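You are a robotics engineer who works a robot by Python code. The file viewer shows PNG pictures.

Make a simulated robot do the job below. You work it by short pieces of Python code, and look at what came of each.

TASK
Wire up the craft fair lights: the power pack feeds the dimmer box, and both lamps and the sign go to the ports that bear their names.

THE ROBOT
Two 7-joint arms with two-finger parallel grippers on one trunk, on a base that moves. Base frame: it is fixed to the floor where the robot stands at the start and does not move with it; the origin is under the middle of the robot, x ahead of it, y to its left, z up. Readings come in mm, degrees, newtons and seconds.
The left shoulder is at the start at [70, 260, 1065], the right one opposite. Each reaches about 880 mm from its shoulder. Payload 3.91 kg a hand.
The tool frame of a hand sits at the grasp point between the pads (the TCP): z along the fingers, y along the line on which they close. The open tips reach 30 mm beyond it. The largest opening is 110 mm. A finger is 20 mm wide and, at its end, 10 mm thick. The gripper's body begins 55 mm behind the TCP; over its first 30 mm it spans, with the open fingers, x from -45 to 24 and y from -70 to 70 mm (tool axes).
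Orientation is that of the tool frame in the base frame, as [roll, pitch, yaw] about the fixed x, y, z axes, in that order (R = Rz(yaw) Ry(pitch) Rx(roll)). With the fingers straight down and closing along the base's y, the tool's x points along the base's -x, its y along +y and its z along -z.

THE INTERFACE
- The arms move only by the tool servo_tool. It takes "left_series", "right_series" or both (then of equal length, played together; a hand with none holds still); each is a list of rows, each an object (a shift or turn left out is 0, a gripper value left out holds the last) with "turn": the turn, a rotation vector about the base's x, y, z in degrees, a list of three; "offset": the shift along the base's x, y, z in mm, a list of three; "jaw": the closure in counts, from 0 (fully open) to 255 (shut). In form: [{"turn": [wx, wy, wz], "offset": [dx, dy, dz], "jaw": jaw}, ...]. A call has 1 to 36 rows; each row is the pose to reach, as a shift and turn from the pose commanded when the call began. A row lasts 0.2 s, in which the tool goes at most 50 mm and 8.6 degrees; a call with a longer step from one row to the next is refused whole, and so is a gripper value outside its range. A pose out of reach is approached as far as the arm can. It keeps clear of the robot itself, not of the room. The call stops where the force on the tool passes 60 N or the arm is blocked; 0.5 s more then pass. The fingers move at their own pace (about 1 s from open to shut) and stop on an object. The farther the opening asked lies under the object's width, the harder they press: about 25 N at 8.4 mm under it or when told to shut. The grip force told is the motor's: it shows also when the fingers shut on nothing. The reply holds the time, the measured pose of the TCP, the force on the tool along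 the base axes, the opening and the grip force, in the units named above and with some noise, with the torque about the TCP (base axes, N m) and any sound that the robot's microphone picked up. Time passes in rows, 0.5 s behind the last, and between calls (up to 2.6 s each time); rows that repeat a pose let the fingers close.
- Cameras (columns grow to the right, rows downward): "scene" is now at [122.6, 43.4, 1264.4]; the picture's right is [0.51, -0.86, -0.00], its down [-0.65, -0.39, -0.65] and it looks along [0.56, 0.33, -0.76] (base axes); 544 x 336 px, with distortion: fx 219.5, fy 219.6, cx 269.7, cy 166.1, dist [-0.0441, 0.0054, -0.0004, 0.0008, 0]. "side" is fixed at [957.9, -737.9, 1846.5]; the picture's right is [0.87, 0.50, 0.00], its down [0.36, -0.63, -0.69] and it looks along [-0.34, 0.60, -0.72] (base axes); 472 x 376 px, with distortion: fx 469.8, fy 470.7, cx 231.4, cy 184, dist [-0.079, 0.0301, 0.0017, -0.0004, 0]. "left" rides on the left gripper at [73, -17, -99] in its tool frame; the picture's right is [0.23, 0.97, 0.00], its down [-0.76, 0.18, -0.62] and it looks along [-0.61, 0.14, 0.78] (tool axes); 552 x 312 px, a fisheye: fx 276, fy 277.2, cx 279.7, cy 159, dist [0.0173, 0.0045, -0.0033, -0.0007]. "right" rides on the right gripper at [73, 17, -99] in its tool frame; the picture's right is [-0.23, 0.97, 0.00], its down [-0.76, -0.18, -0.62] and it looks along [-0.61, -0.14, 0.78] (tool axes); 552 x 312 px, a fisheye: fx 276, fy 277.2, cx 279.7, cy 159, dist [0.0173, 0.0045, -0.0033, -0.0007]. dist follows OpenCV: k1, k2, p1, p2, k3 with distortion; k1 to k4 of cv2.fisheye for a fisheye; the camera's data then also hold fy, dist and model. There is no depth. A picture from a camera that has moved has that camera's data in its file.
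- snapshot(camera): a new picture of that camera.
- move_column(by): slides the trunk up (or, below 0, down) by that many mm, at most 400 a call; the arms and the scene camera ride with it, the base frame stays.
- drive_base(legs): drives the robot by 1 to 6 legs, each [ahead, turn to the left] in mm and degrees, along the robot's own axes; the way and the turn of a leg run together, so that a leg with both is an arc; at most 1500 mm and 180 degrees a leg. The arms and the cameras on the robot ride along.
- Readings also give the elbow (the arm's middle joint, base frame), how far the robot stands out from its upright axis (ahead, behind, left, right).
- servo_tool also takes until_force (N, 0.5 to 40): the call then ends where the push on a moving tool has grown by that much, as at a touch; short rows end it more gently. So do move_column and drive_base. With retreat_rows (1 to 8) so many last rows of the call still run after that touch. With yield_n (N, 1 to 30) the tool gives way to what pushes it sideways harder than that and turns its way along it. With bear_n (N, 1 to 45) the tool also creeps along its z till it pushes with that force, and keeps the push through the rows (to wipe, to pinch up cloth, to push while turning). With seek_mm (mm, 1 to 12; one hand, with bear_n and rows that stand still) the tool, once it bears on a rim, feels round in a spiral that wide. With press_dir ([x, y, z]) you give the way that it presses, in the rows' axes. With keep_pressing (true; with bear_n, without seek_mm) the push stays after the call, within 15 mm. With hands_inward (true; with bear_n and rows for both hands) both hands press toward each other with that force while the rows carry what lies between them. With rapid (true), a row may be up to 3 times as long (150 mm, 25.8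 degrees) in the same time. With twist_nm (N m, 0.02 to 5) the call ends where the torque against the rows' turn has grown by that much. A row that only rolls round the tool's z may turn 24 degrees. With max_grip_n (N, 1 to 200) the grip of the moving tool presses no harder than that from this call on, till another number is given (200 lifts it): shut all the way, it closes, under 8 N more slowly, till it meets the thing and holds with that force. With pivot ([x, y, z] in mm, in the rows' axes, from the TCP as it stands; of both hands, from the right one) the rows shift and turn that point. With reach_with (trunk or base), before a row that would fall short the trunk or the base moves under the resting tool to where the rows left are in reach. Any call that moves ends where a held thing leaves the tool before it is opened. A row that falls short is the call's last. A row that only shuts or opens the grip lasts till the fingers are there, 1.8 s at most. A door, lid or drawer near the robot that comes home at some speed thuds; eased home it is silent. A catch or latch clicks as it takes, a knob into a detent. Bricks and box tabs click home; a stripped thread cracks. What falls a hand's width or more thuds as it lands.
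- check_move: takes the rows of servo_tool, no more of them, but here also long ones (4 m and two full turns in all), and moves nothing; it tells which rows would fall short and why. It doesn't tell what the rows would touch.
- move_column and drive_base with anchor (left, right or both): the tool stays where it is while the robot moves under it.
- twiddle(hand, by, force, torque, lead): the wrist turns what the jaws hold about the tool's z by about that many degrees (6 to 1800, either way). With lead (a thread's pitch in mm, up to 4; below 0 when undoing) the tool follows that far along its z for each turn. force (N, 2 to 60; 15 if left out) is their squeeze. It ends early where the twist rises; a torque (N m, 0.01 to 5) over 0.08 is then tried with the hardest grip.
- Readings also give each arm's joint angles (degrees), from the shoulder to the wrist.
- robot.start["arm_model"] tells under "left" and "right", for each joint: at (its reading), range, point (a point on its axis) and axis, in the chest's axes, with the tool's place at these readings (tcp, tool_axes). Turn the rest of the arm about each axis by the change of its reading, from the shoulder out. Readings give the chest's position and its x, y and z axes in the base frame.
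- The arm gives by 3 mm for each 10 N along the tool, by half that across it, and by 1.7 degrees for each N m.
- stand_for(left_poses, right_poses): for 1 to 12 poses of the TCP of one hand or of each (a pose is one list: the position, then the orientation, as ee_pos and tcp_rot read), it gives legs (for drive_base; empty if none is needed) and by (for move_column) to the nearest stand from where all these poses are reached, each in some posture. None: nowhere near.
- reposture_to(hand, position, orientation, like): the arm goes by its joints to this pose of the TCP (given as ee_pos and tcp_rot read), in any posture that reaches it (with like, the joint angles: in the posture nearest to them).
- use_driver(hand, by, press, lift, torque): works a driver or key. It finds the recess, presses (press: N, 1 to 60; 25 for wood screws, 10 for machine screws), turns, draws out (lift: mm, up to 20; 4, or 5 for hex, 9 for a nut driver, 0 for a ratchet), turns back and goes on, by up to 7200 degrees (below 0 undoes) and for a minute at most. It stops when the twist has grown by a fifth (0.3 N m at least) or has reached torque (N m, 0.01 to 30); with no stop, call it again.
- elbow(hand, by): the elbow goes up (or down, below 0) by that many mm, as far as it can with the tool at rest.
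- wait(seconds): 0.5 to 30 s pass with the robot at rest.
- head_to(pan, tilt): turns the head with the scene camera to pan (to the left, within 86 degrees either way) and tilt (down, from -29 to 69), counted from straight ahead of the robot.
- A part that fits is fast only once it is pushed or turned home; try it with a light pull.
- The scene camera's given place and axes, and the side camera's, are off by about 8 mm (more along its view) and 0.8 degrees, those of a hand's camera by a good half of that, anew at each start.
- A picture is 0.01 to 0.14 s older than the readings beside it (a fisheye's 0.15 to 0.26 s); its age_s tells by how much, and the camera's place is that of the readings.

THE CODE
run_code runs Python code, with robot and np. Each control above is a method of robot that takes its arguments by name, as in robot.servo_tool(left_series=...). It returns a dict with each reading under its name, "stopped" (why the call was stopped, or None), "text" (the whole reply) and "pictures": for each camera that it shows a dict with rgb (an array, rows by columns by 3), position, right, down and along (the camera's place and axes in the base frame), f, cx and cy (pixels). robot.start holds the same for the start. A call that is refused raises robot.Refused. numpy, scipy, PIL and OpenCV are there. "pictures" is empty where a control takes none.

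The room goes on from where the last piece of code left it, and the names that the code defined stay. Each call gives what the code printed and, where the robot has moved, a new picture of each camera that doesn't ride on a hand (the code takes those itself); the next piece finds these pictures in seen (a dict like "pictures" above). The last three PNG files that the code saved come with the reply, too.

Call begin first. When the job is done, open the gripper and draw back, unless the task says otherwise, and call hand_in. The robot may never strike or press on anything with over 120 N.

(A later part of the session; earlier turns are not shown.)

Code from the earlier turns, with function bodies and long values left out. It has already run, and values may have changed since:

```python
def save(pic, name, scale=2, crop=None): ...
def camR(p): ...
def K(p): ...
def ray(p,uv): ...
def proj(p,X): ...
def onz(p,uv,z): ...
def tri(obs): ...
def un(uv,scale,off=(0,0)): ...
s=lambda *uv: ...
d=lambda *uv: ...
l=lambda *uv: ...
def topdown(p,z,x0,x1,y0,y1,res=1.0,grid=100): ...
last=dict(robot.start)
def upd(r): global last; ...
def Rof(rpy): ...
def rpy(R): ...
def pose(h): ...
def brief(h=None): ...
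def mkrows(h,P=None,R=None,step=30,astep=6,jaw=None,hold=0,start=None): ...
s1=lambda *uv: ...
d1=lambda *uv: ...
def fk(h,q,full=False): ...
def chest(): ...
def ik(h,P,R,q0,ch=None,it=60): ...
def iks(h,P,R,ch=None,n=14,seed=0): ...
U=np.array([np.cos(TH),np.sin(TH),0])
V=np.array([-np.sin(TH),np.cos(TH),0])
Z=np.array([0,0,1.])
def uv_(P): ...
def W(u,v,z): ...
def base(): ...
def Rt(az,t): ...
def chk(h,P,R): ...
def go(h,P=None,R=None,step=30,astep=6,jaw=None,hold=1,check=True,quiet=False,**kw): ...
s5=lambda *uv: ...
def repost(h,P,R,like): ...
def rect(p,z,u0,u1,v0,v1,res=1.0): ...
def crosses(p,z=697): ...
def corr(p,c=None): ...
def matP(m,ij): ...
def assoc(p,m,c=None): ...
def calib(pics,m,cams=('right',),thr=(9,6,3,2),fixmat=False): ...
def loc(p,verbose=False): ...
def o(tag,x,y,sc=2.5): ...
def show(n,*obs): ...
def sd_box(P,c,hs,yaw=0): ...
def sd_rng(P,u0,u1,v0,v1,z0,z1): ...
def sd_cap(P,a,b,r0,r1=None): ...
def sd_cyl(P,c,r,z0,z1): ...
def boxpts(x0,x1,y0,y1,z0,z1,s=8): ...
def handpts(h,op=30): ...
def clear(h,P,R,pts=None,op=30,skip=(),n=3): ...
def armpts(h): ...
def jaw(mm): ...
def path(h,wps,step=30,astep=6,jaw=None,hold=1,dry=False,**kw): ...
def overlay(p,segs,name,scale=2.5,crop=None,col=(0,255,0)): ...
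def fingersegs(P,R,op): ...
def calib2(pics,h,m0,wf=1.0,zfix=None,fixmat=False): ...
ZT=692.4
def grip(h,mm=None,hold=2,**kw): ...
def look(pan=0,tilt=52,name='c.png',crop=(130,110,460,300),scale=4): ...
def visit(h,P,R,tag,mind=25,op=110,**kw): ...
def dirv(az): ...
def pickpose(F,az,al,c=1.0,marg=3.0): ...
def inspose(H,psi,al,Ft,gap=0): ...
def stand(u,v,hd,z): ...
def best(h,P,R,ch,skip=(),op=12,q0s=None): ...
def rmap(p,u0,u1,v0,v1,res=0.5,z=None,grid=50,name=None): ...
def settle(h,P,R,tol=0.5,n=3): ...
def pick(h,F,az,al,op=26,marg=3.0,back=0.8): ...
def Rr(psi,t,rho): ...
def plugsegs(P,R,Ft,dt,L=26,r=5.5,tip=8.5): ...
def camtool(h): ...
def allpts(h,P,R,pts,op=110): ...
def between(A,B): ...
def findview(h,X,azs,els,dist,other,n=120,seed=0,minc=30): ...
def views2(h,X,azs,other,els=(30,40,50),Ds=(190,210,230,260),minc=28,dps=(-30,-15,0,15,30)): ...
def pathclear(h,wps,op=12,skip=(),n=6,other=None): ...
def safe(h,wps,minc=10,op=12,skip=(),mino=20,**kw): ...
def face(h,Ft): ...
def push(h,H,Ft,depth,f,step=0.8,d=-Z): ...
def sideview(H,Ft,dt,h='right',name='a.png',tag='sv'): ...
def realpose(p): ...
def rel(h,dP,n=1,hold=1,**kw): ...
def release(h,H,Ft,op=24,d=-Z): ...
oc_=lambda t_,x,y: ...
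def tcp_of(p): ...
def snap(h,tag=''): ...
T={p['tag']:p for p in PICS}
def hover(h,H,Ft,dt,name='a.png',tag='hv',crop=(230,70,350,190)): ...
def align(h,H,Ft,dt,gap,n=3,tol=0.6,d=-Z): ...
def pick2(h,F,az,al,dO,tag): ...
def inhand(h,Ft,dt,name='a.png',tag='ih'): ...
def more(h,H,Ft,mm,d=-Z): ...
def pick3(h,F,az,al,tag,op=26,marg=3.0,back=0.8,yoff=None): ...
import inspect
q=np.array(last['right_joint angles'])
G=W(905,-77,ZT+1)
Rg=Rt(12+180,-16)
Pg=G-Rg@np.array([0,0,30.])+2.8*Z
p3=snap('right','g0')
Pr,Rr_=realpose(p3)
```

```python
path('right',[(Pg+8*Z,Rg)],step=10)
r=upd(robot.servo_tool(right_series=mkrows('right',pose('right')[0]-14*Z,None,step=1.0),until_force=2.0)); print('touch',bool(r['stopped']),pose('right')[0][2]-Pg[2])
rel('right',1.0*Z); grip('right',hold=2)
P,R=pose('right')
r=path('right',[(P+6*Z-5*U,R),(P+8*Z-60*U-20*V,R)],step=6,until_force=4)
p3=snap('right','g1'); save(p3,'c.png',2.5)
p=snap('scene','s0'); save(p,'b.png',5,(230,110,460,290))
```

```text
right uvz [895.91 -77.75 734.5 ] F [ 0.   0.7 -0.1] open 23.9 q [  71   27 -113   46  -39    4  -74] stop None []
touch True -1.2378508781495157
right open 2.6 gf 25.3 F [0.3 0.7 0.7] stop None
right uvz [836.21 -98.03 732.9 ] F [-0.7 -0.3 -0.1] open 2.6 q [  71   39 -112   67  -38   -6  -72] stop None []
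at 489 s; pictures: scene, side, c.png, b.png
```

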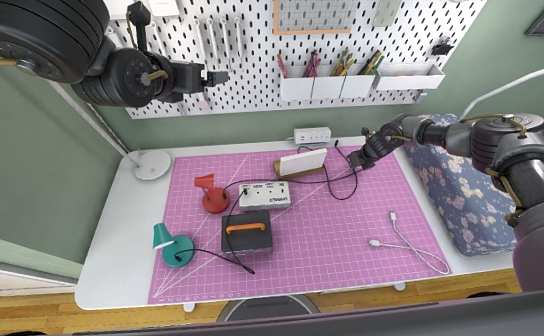

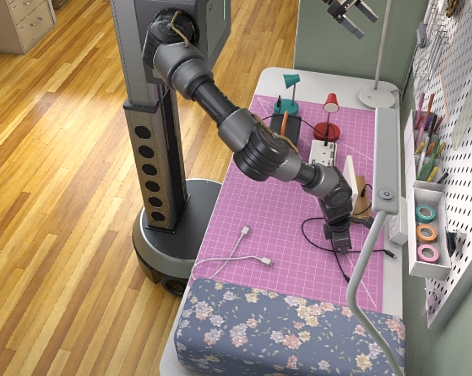

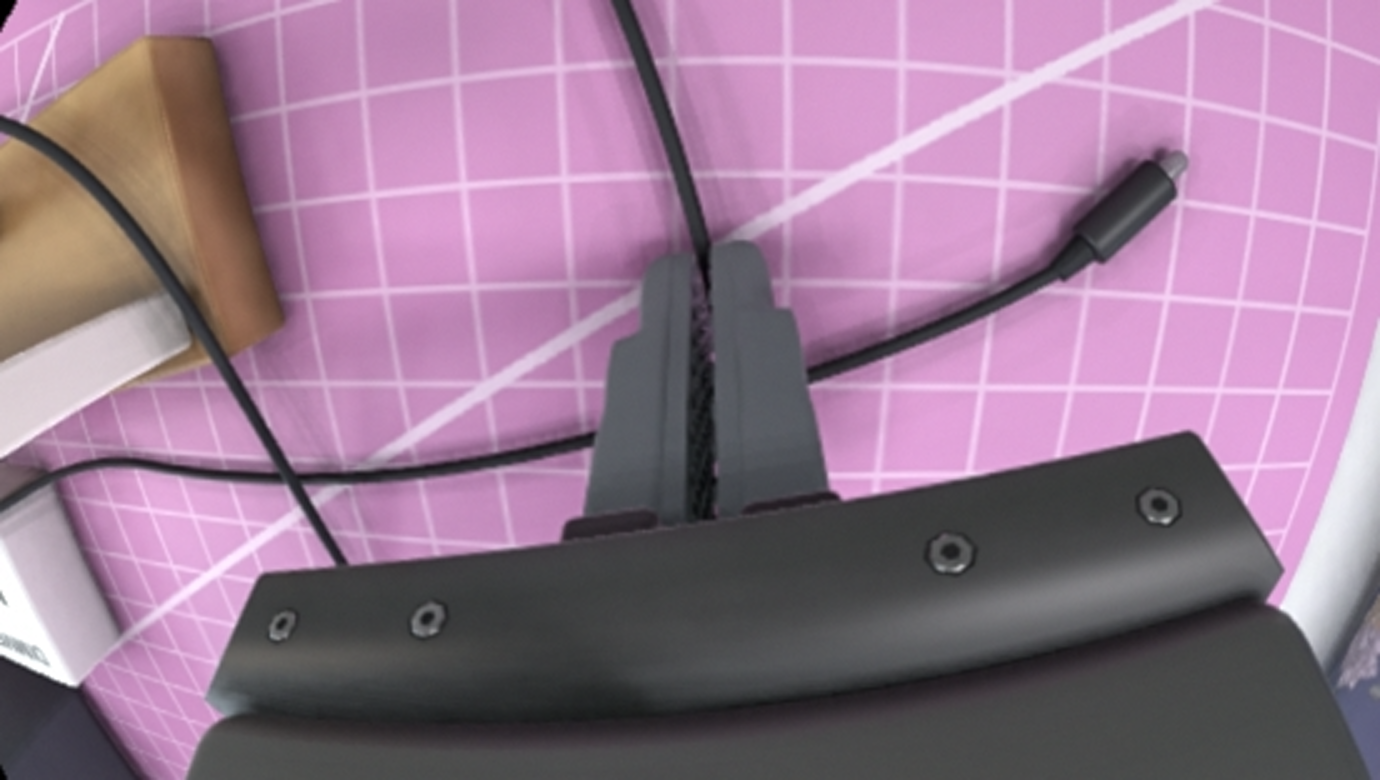

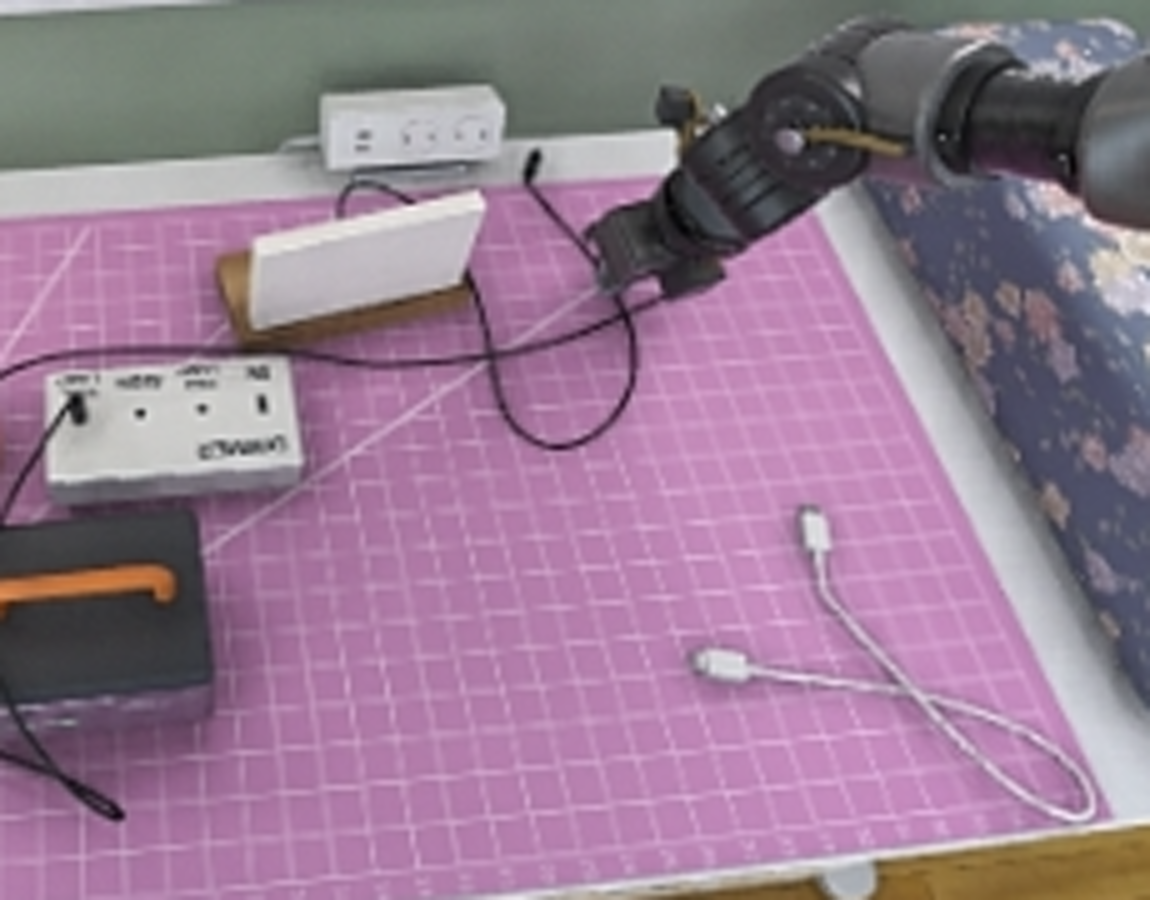

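```python
P,R=pose('right')
r=safe('right',[(P+4*Z-15*U-4*V,R),(P+4*Z-110*U-30*V,R)],step=8,until_force=4,skip=[('fing','table')])
p=snap('scene','s0'); save(p,'b.png',5,(230,110,460,290))
p2=snap('side','sd'); save(p2,'a.png',6,(240,160,440,320))
```

```text
([(62, 'body', 'panel'), (81, 'body', 'table'), (86, 'cam', 'bins'), (116, 'wrist', 'table')], 'jointmargin', 34, 'other arm', 410)
right uvz [ 726.12 -129.04  736.  ] F [ 0.3  0.9 -0.1] open 2.6 q [  69   55 -113   92  -35  -19  -71] stop None []
at 494 s; pictures: scene, side, b.png, a.png
```

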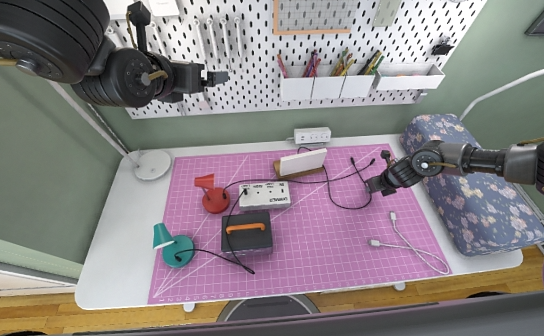

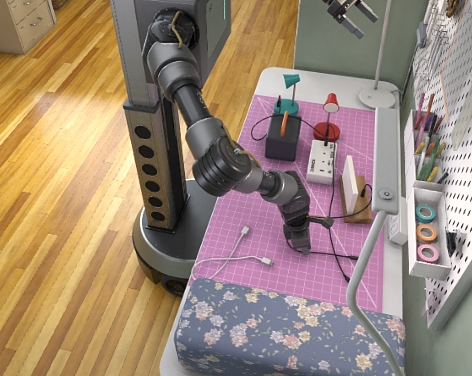

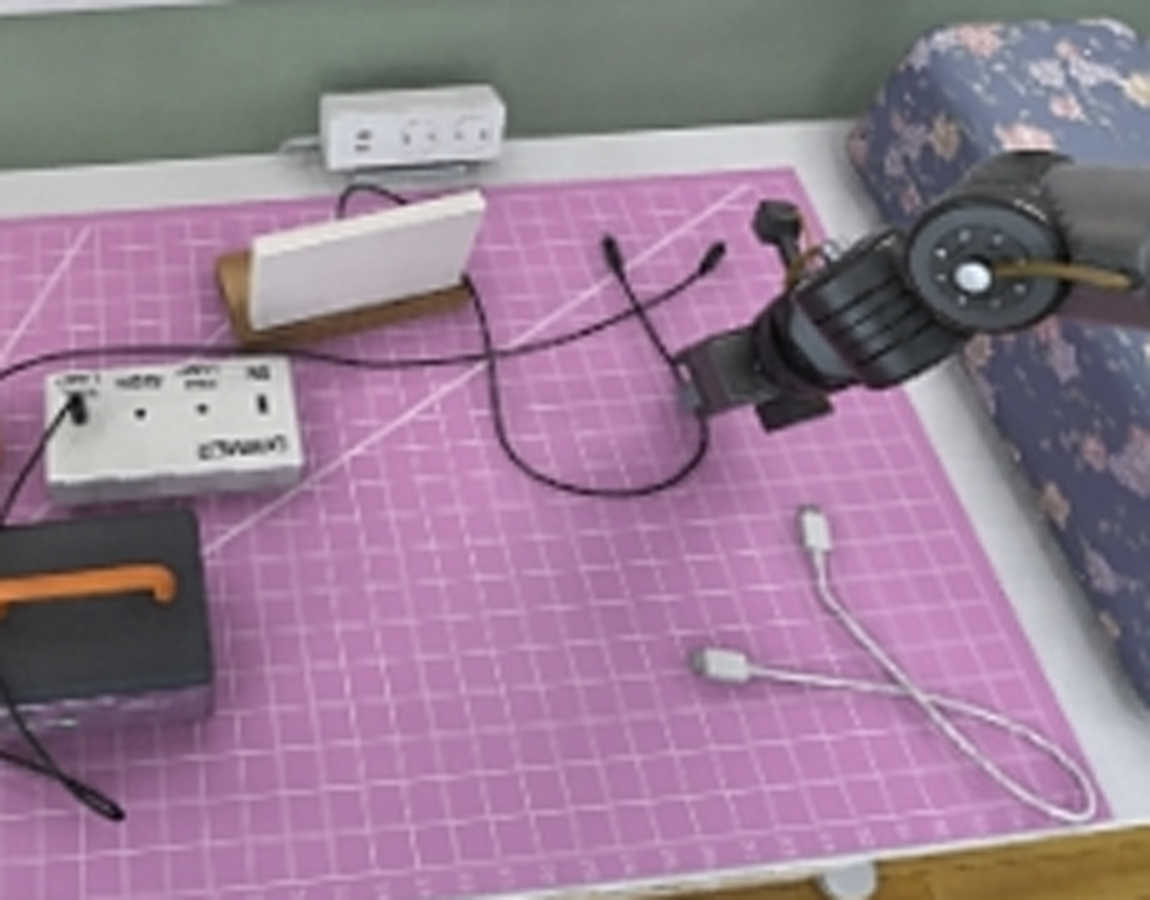

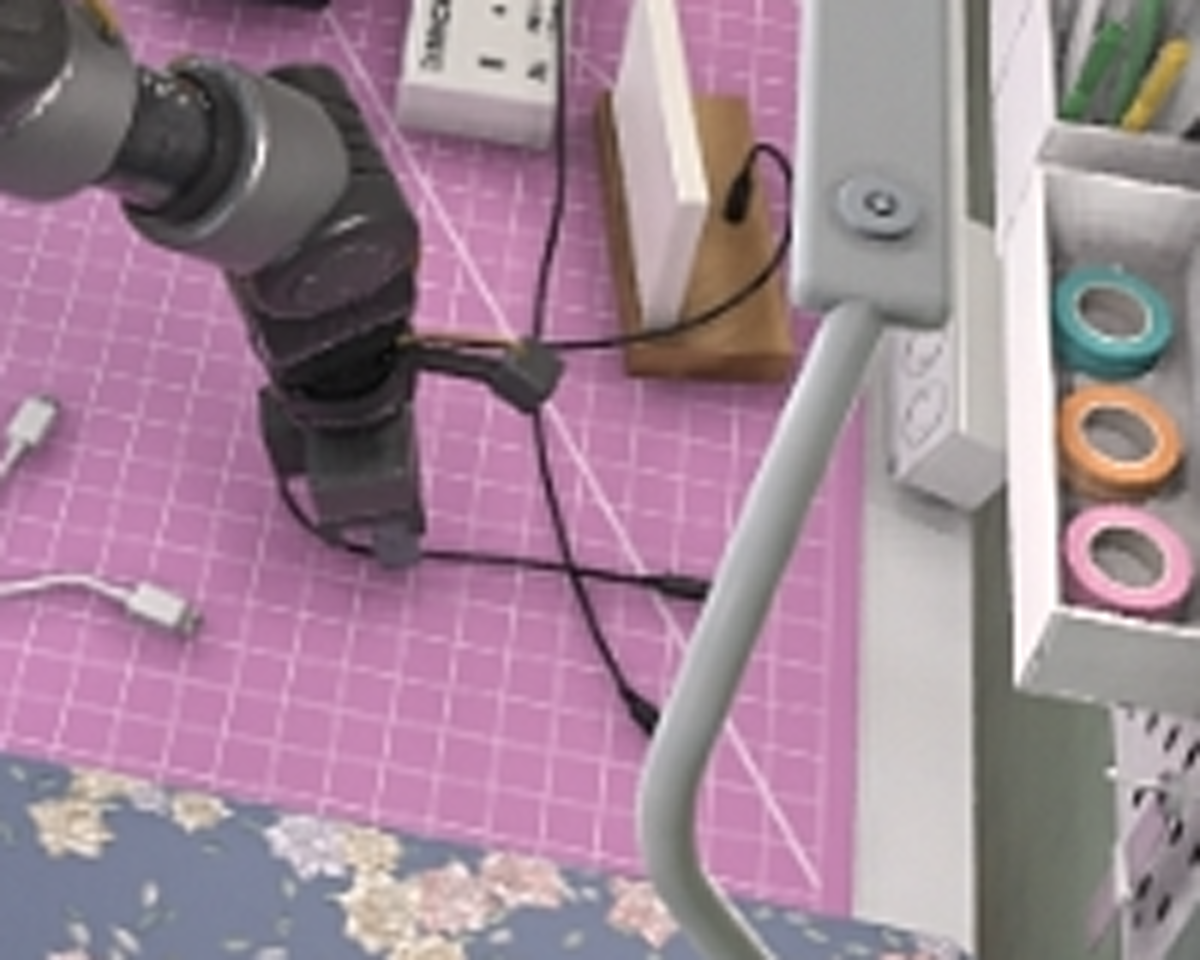

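```python
rel('right',-7*Z,n=2); grip('right',26,hold=2)
P,R=pose('right')
r=safe('right',[(P+40*Z,R),(W(835,-112,800),R)],step=15,op=30,skip=[('fing','table')])
p3=snap('right','g2'); save(p3,'c.png',2.5); rmap(loc(p3),780,960,-240,-40,0.2,ZT+5.6,grid=20,name='a.png')
```

```text
right open 25.5 gf 0.0 F [ 0.1 -0.1 -0.1] stop None
([(32, 'cam', 'bins'), (84, 'body', 'table'), (85, 'body', 'panel'), (97, 'wrist', 'bins')], 'jointmargin', 27, 'other arm', 410)
right uvz [ 832.99 -112.29  801.1 ] F [ 0.5 -0.7 -0.3] open 25.5 q [  78   45 -110   77  -46   -8  -70] stop None []
at 498 s; pictures: scene, side, c.png, a.png
```

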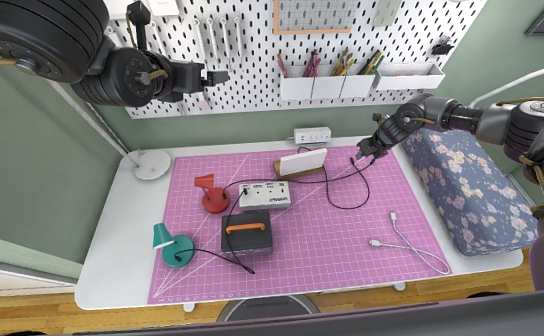

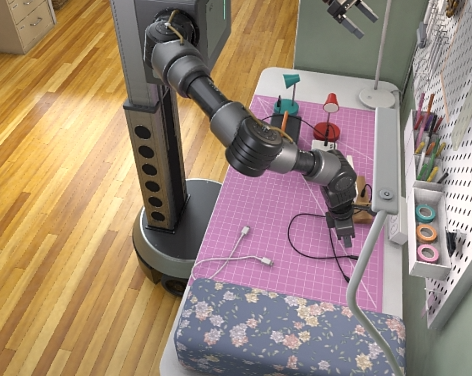

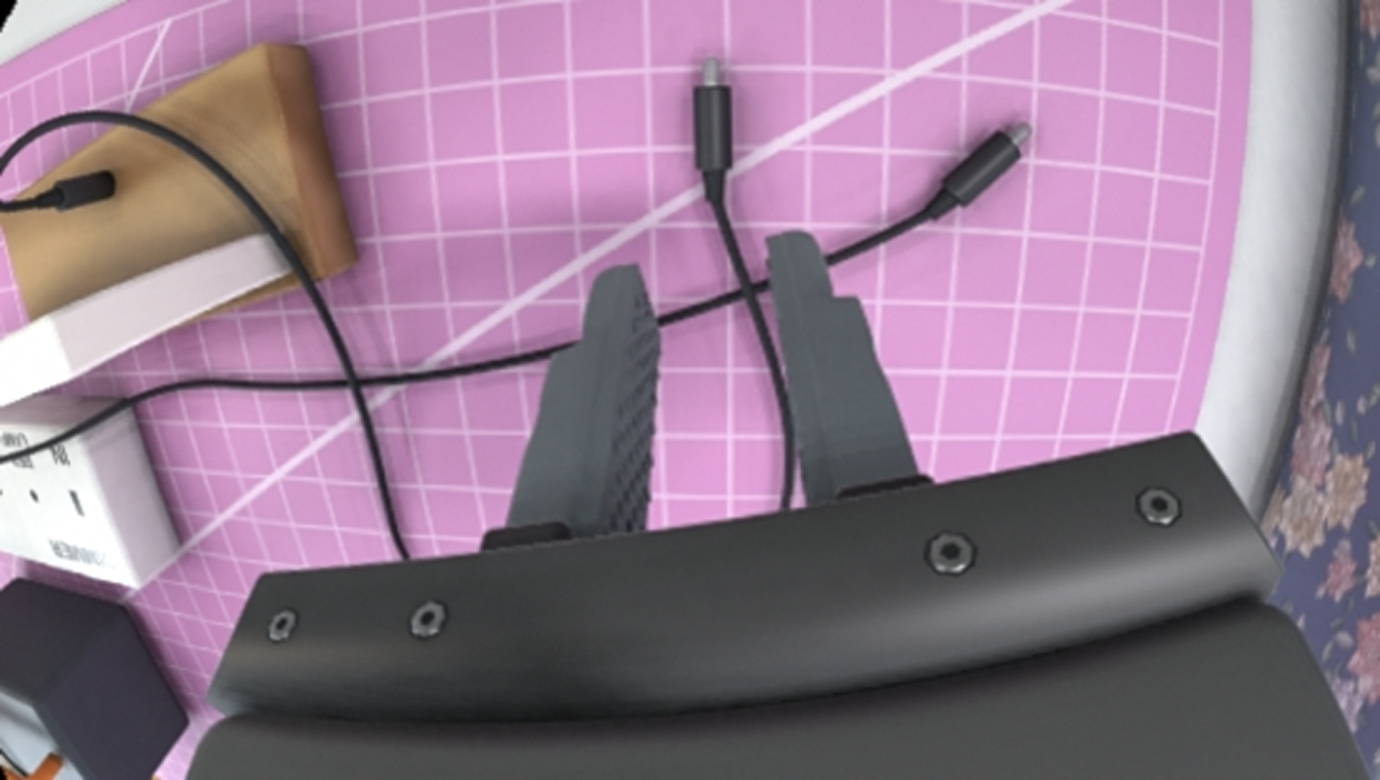

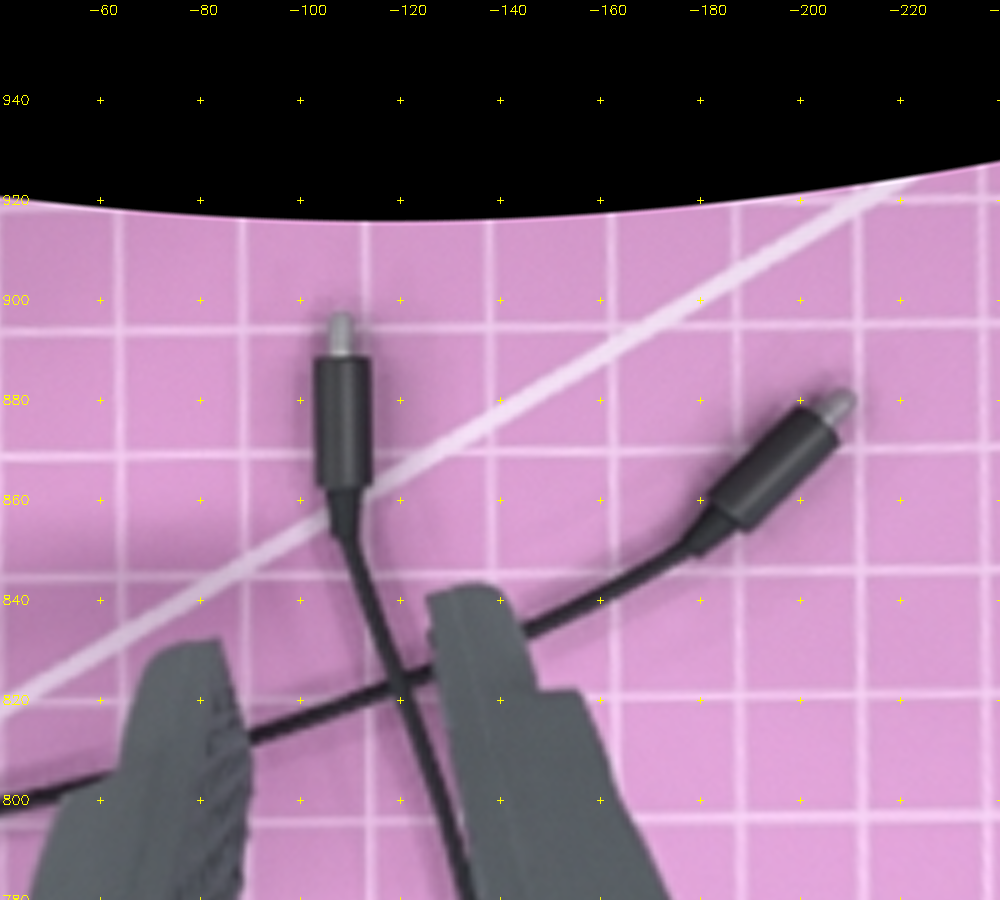

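```python
FB=W(888.5,-108.3,ZT+5.6); FC=W(875.5,-204.5,ZT+5.6)
q=np.array(last['right_joint angles'])
for F_,az in [(FB,1),(FC,-45)]:
    P,R_,_,_=pickpose(F_,az,40)
    q0=q.copy(); q0[6]+=180
    q_,e,m,pts=ik('right',P,R_,q0,it=80); print(round(e),round(m),q_.round(),clear('right',P,R_,pts,op=30,skip=[('fing','table')]))
print(last['chest_position'] if 'chest_position' in last else [k for k in last])
```

```text
0 67 [ 42.  45. -72.  73. -17. -29.  84.] [(34, 'cam', 'table'), (57, 'body', 'table'), (71, 'body', 'panel')]
0 55 [ 35.  36. -51.  66. -18. -60. 102.] [(34, 'cam', 'table'), (57, 'body', 'table'), (78, 'wrist', 'table')]
['stopped', 'text', 'time', 'left_ee_pos', 'left_tcp_rot', 'left_force', 'left_ft_torque', 'left_opening', 'left_finger_force', 'left_joint angles', 'left_elbow', 'right_ee_pos', 'right_tcp_rot', 'right_force', 'right_ft_torque', 'right_opening', 'right_finger_force', 'right_joint angles', 'right_elbow', 'trunk travel left (down, up)', 'robot x, y, heading', 'stands out', 'chest position', 'chest axes', 'head pan, tilt', 'pictures', 'arm_model', 'left_mean force', 'right_mean force', "right joints allow a turn about the tool's z of", 'stopped in row 12 (right hand)', "left joints allow a turn about the tool's z of", 'stopped in row 11 (right hand)', 'stopped in row 15 (right hand)', 'stopped in row 9 (right hand)', 'heard', 'stopped in row 8 (right hand)', 'stopped in row 10 (left hand)', 'stopped in row 13 (left hand)', 'left hand out of reach, approached as far as the arm can', 'stopped in row 17 (right hand)']
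at 498 s; pictures: none, as the robot has not moved
```

```python
al=40
P,R_,_,_=pickpose(FB,1,al)
r=safe('right',[(W(780,-110,850),Rr(6,28,-180)),(None,Rr(6,28,-90))],minc=20,op=30,step=25,astep=7.5)
r=safe('right',[(None,Rr(1,35,0)),(P+25*Z,R_)],minc=20,op=30,step=20,astep=7.5,skip=[('fing','table')])
p3=snap('right','g3'); save(p3,'c.png',2.5); rmap(loc(p3),830,940,-165,-55,0.125,ZT+5.6,grid=20,name='a.png')
```

```text
([(44, 'cam', 'bins'), (85, 'fing', 'table'), (92, 'body', 'panel'), (116, 'fing', 'panel')], 'jointmargin', 30, 'other arm', 410)
right uvz [ 784.37 -110.22  850.3 ] F [ 0.1 -0.9 -0.5] open 25.5 q [ 72  59 -96 102 -45 -28  26] stop None []
([(59, 'cam', 'table'), (71, 'body', 'panel'), (82, 'body', 'table'), (110, 'fing', 'panel')], 'jointmargin', 39, 'other arm', 410)
right uvz [ 856.11 -107.49  746.7 ] F [-0.3  0.2  0.2] open 25.5 q [ 51  48 -86  78 -17 -30  95] stop None []
at 507 s; pictures: scene, side, c.png, a.png
```

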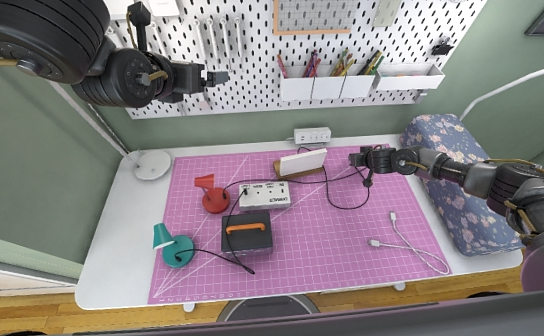

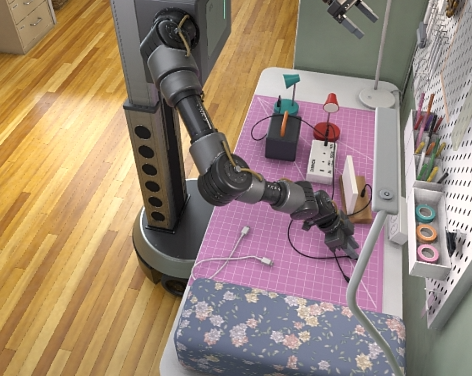

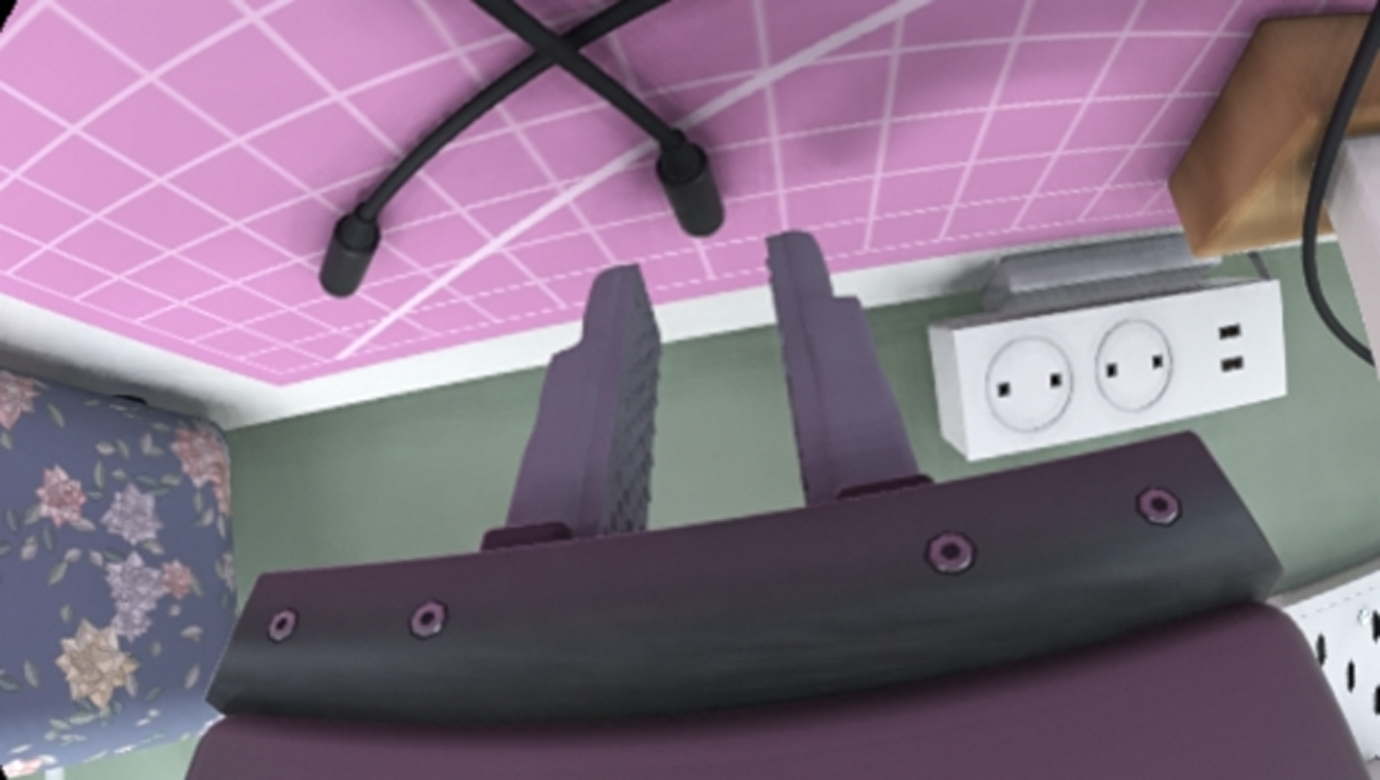

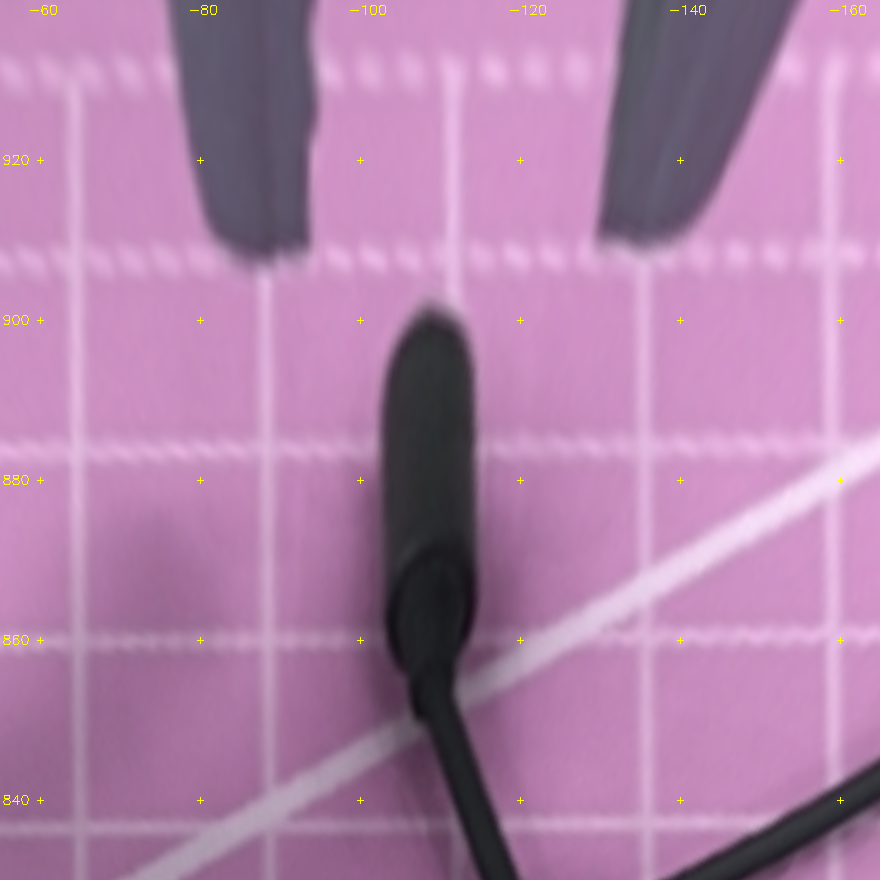

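```python
Ft,dt=pick3('right',FB,1,al,'pB')
inhand('right',Ft,dt,'a.png')
rel('right',20*Z,n=3)
p3=inhand('right',Ft,dt,'b.png'); save(p3,'c.png',2.5)
```

```text
right uvz [ 857.99 -107.81  732.3 ] F [ 0.3 -0.3  0.3] open 25.5 q [ 51  46 -88  75 -14 -28  95] stop None []
hover err [0.31 0.16 0.62] 57
touch True -0.0092093904347621
right open 10.9 gf 25.8 F [ 0.1 -0.1  0.6] stop None
Ft by camera [-6.46  0.93 38.31] 49
at 513 s; pictures: scene, side, a.png, b.png, c.png
```

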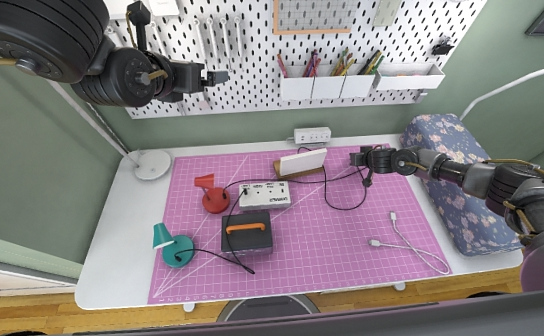

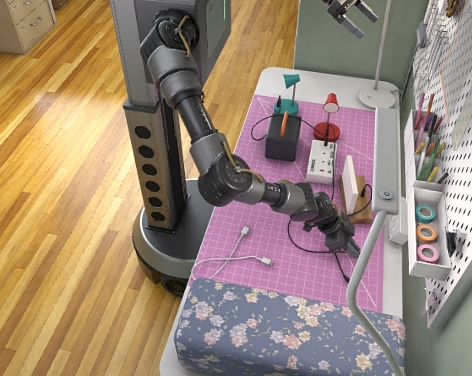

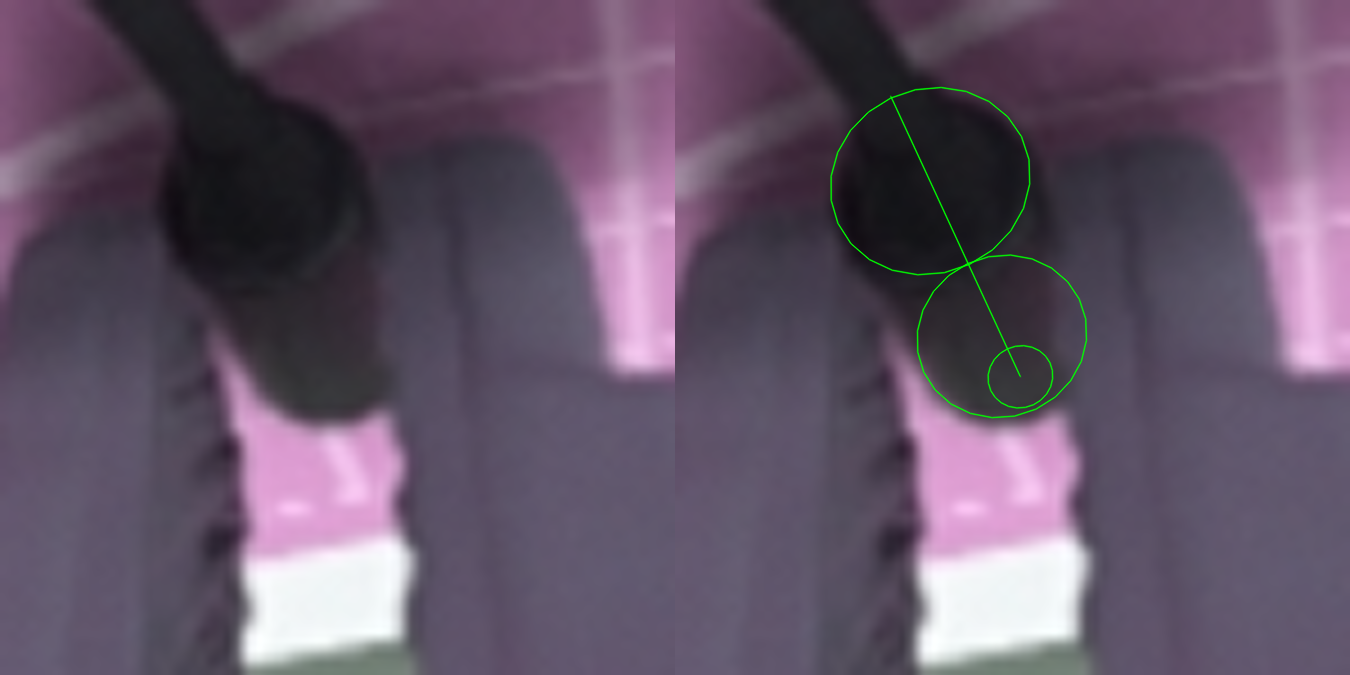

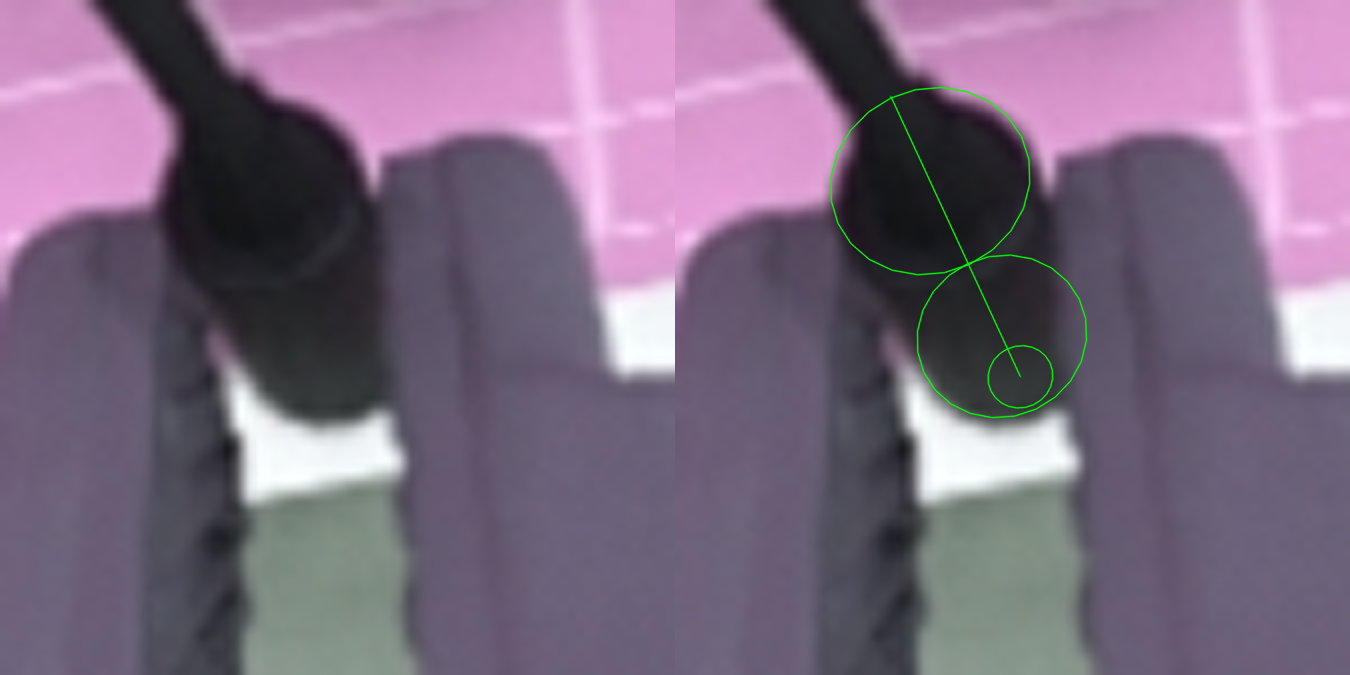

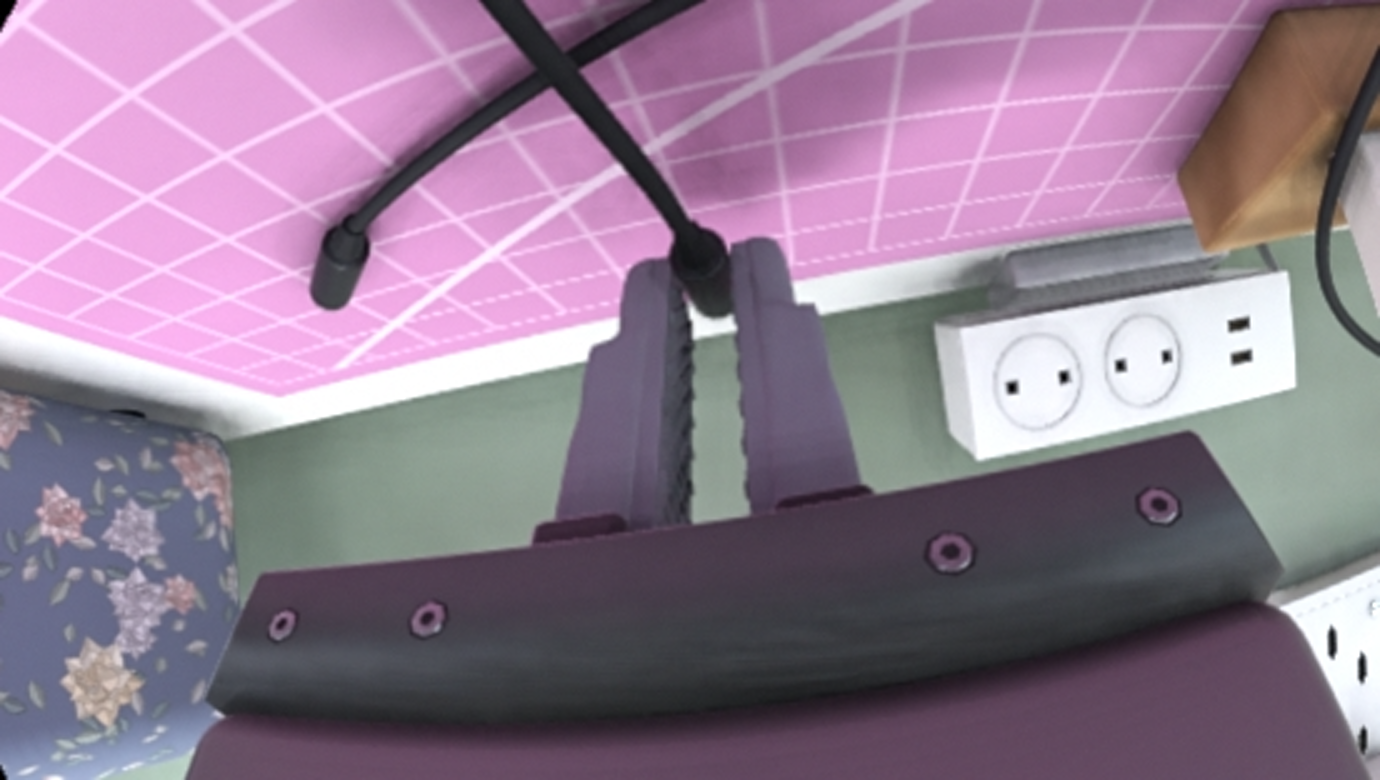

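```python
Ft=np.array([-7.1,0.6,38.0])
r=safe('right',[(W(850,-130,830),Rr(5,45,0)),(W(845,-200,900),Rr(10,50,0))],minc=20,step=20,skip=[('fing','table')])
r=safe('right',[(None,Rr(10,50,-90))],minc=20,astep=7)
p=snap('scene','s0'); save(p,'a.png',5,(230,70,500,250))
r=safe('right',[(None,Rr(10,50,-180))],minc=20,astep=7)
p=snap('scene','s0'); save(p,'b.png',5,(230,70,500,250))
p3=snap('right','g3'); save(p3,'c.png',2.5)
```

```text
([(68, 'cam', 'table'), (74, 'body', 'panel'), (85, 'body', 'cushion'), (91, 'body', 'table')], 'jointmargin', 51, 'other arm', 410)
right uvz [ 845.8  -197.82  900.3 ] F [-1.5  0.2 -0.8] open 10.9 q [ 58  69 -81  93 -18 -16  87] stop None []
([(64, 'cam', 'cushion'), (83, 'body', 'bins'), (84, 'fing', 'bins')], 'jointmargin', 51, 'other arm', 410)
right uvz [ 845.4 -200.   900.1] F [-0.3 -0.3  0. ] open 10.9 q [ 69  69 -97  94 -13 -16   2] stop None []
([(73, 'body', 'cushion'), (84, 'fing', 'bins'), (88, 'cam', 'cushion'), (91, 'body', 'bins')], 'jointmargin', 50, 'other arm', 410)
right uvz [ 845.34 -200.6   900.  ] F [-1.   0.  -0.8] open 10.9 q [  77   68 -108   94  -10  -15  -86] stop None []
at 522 s; pictures: scene, side, a.png, b.png, c.png
```

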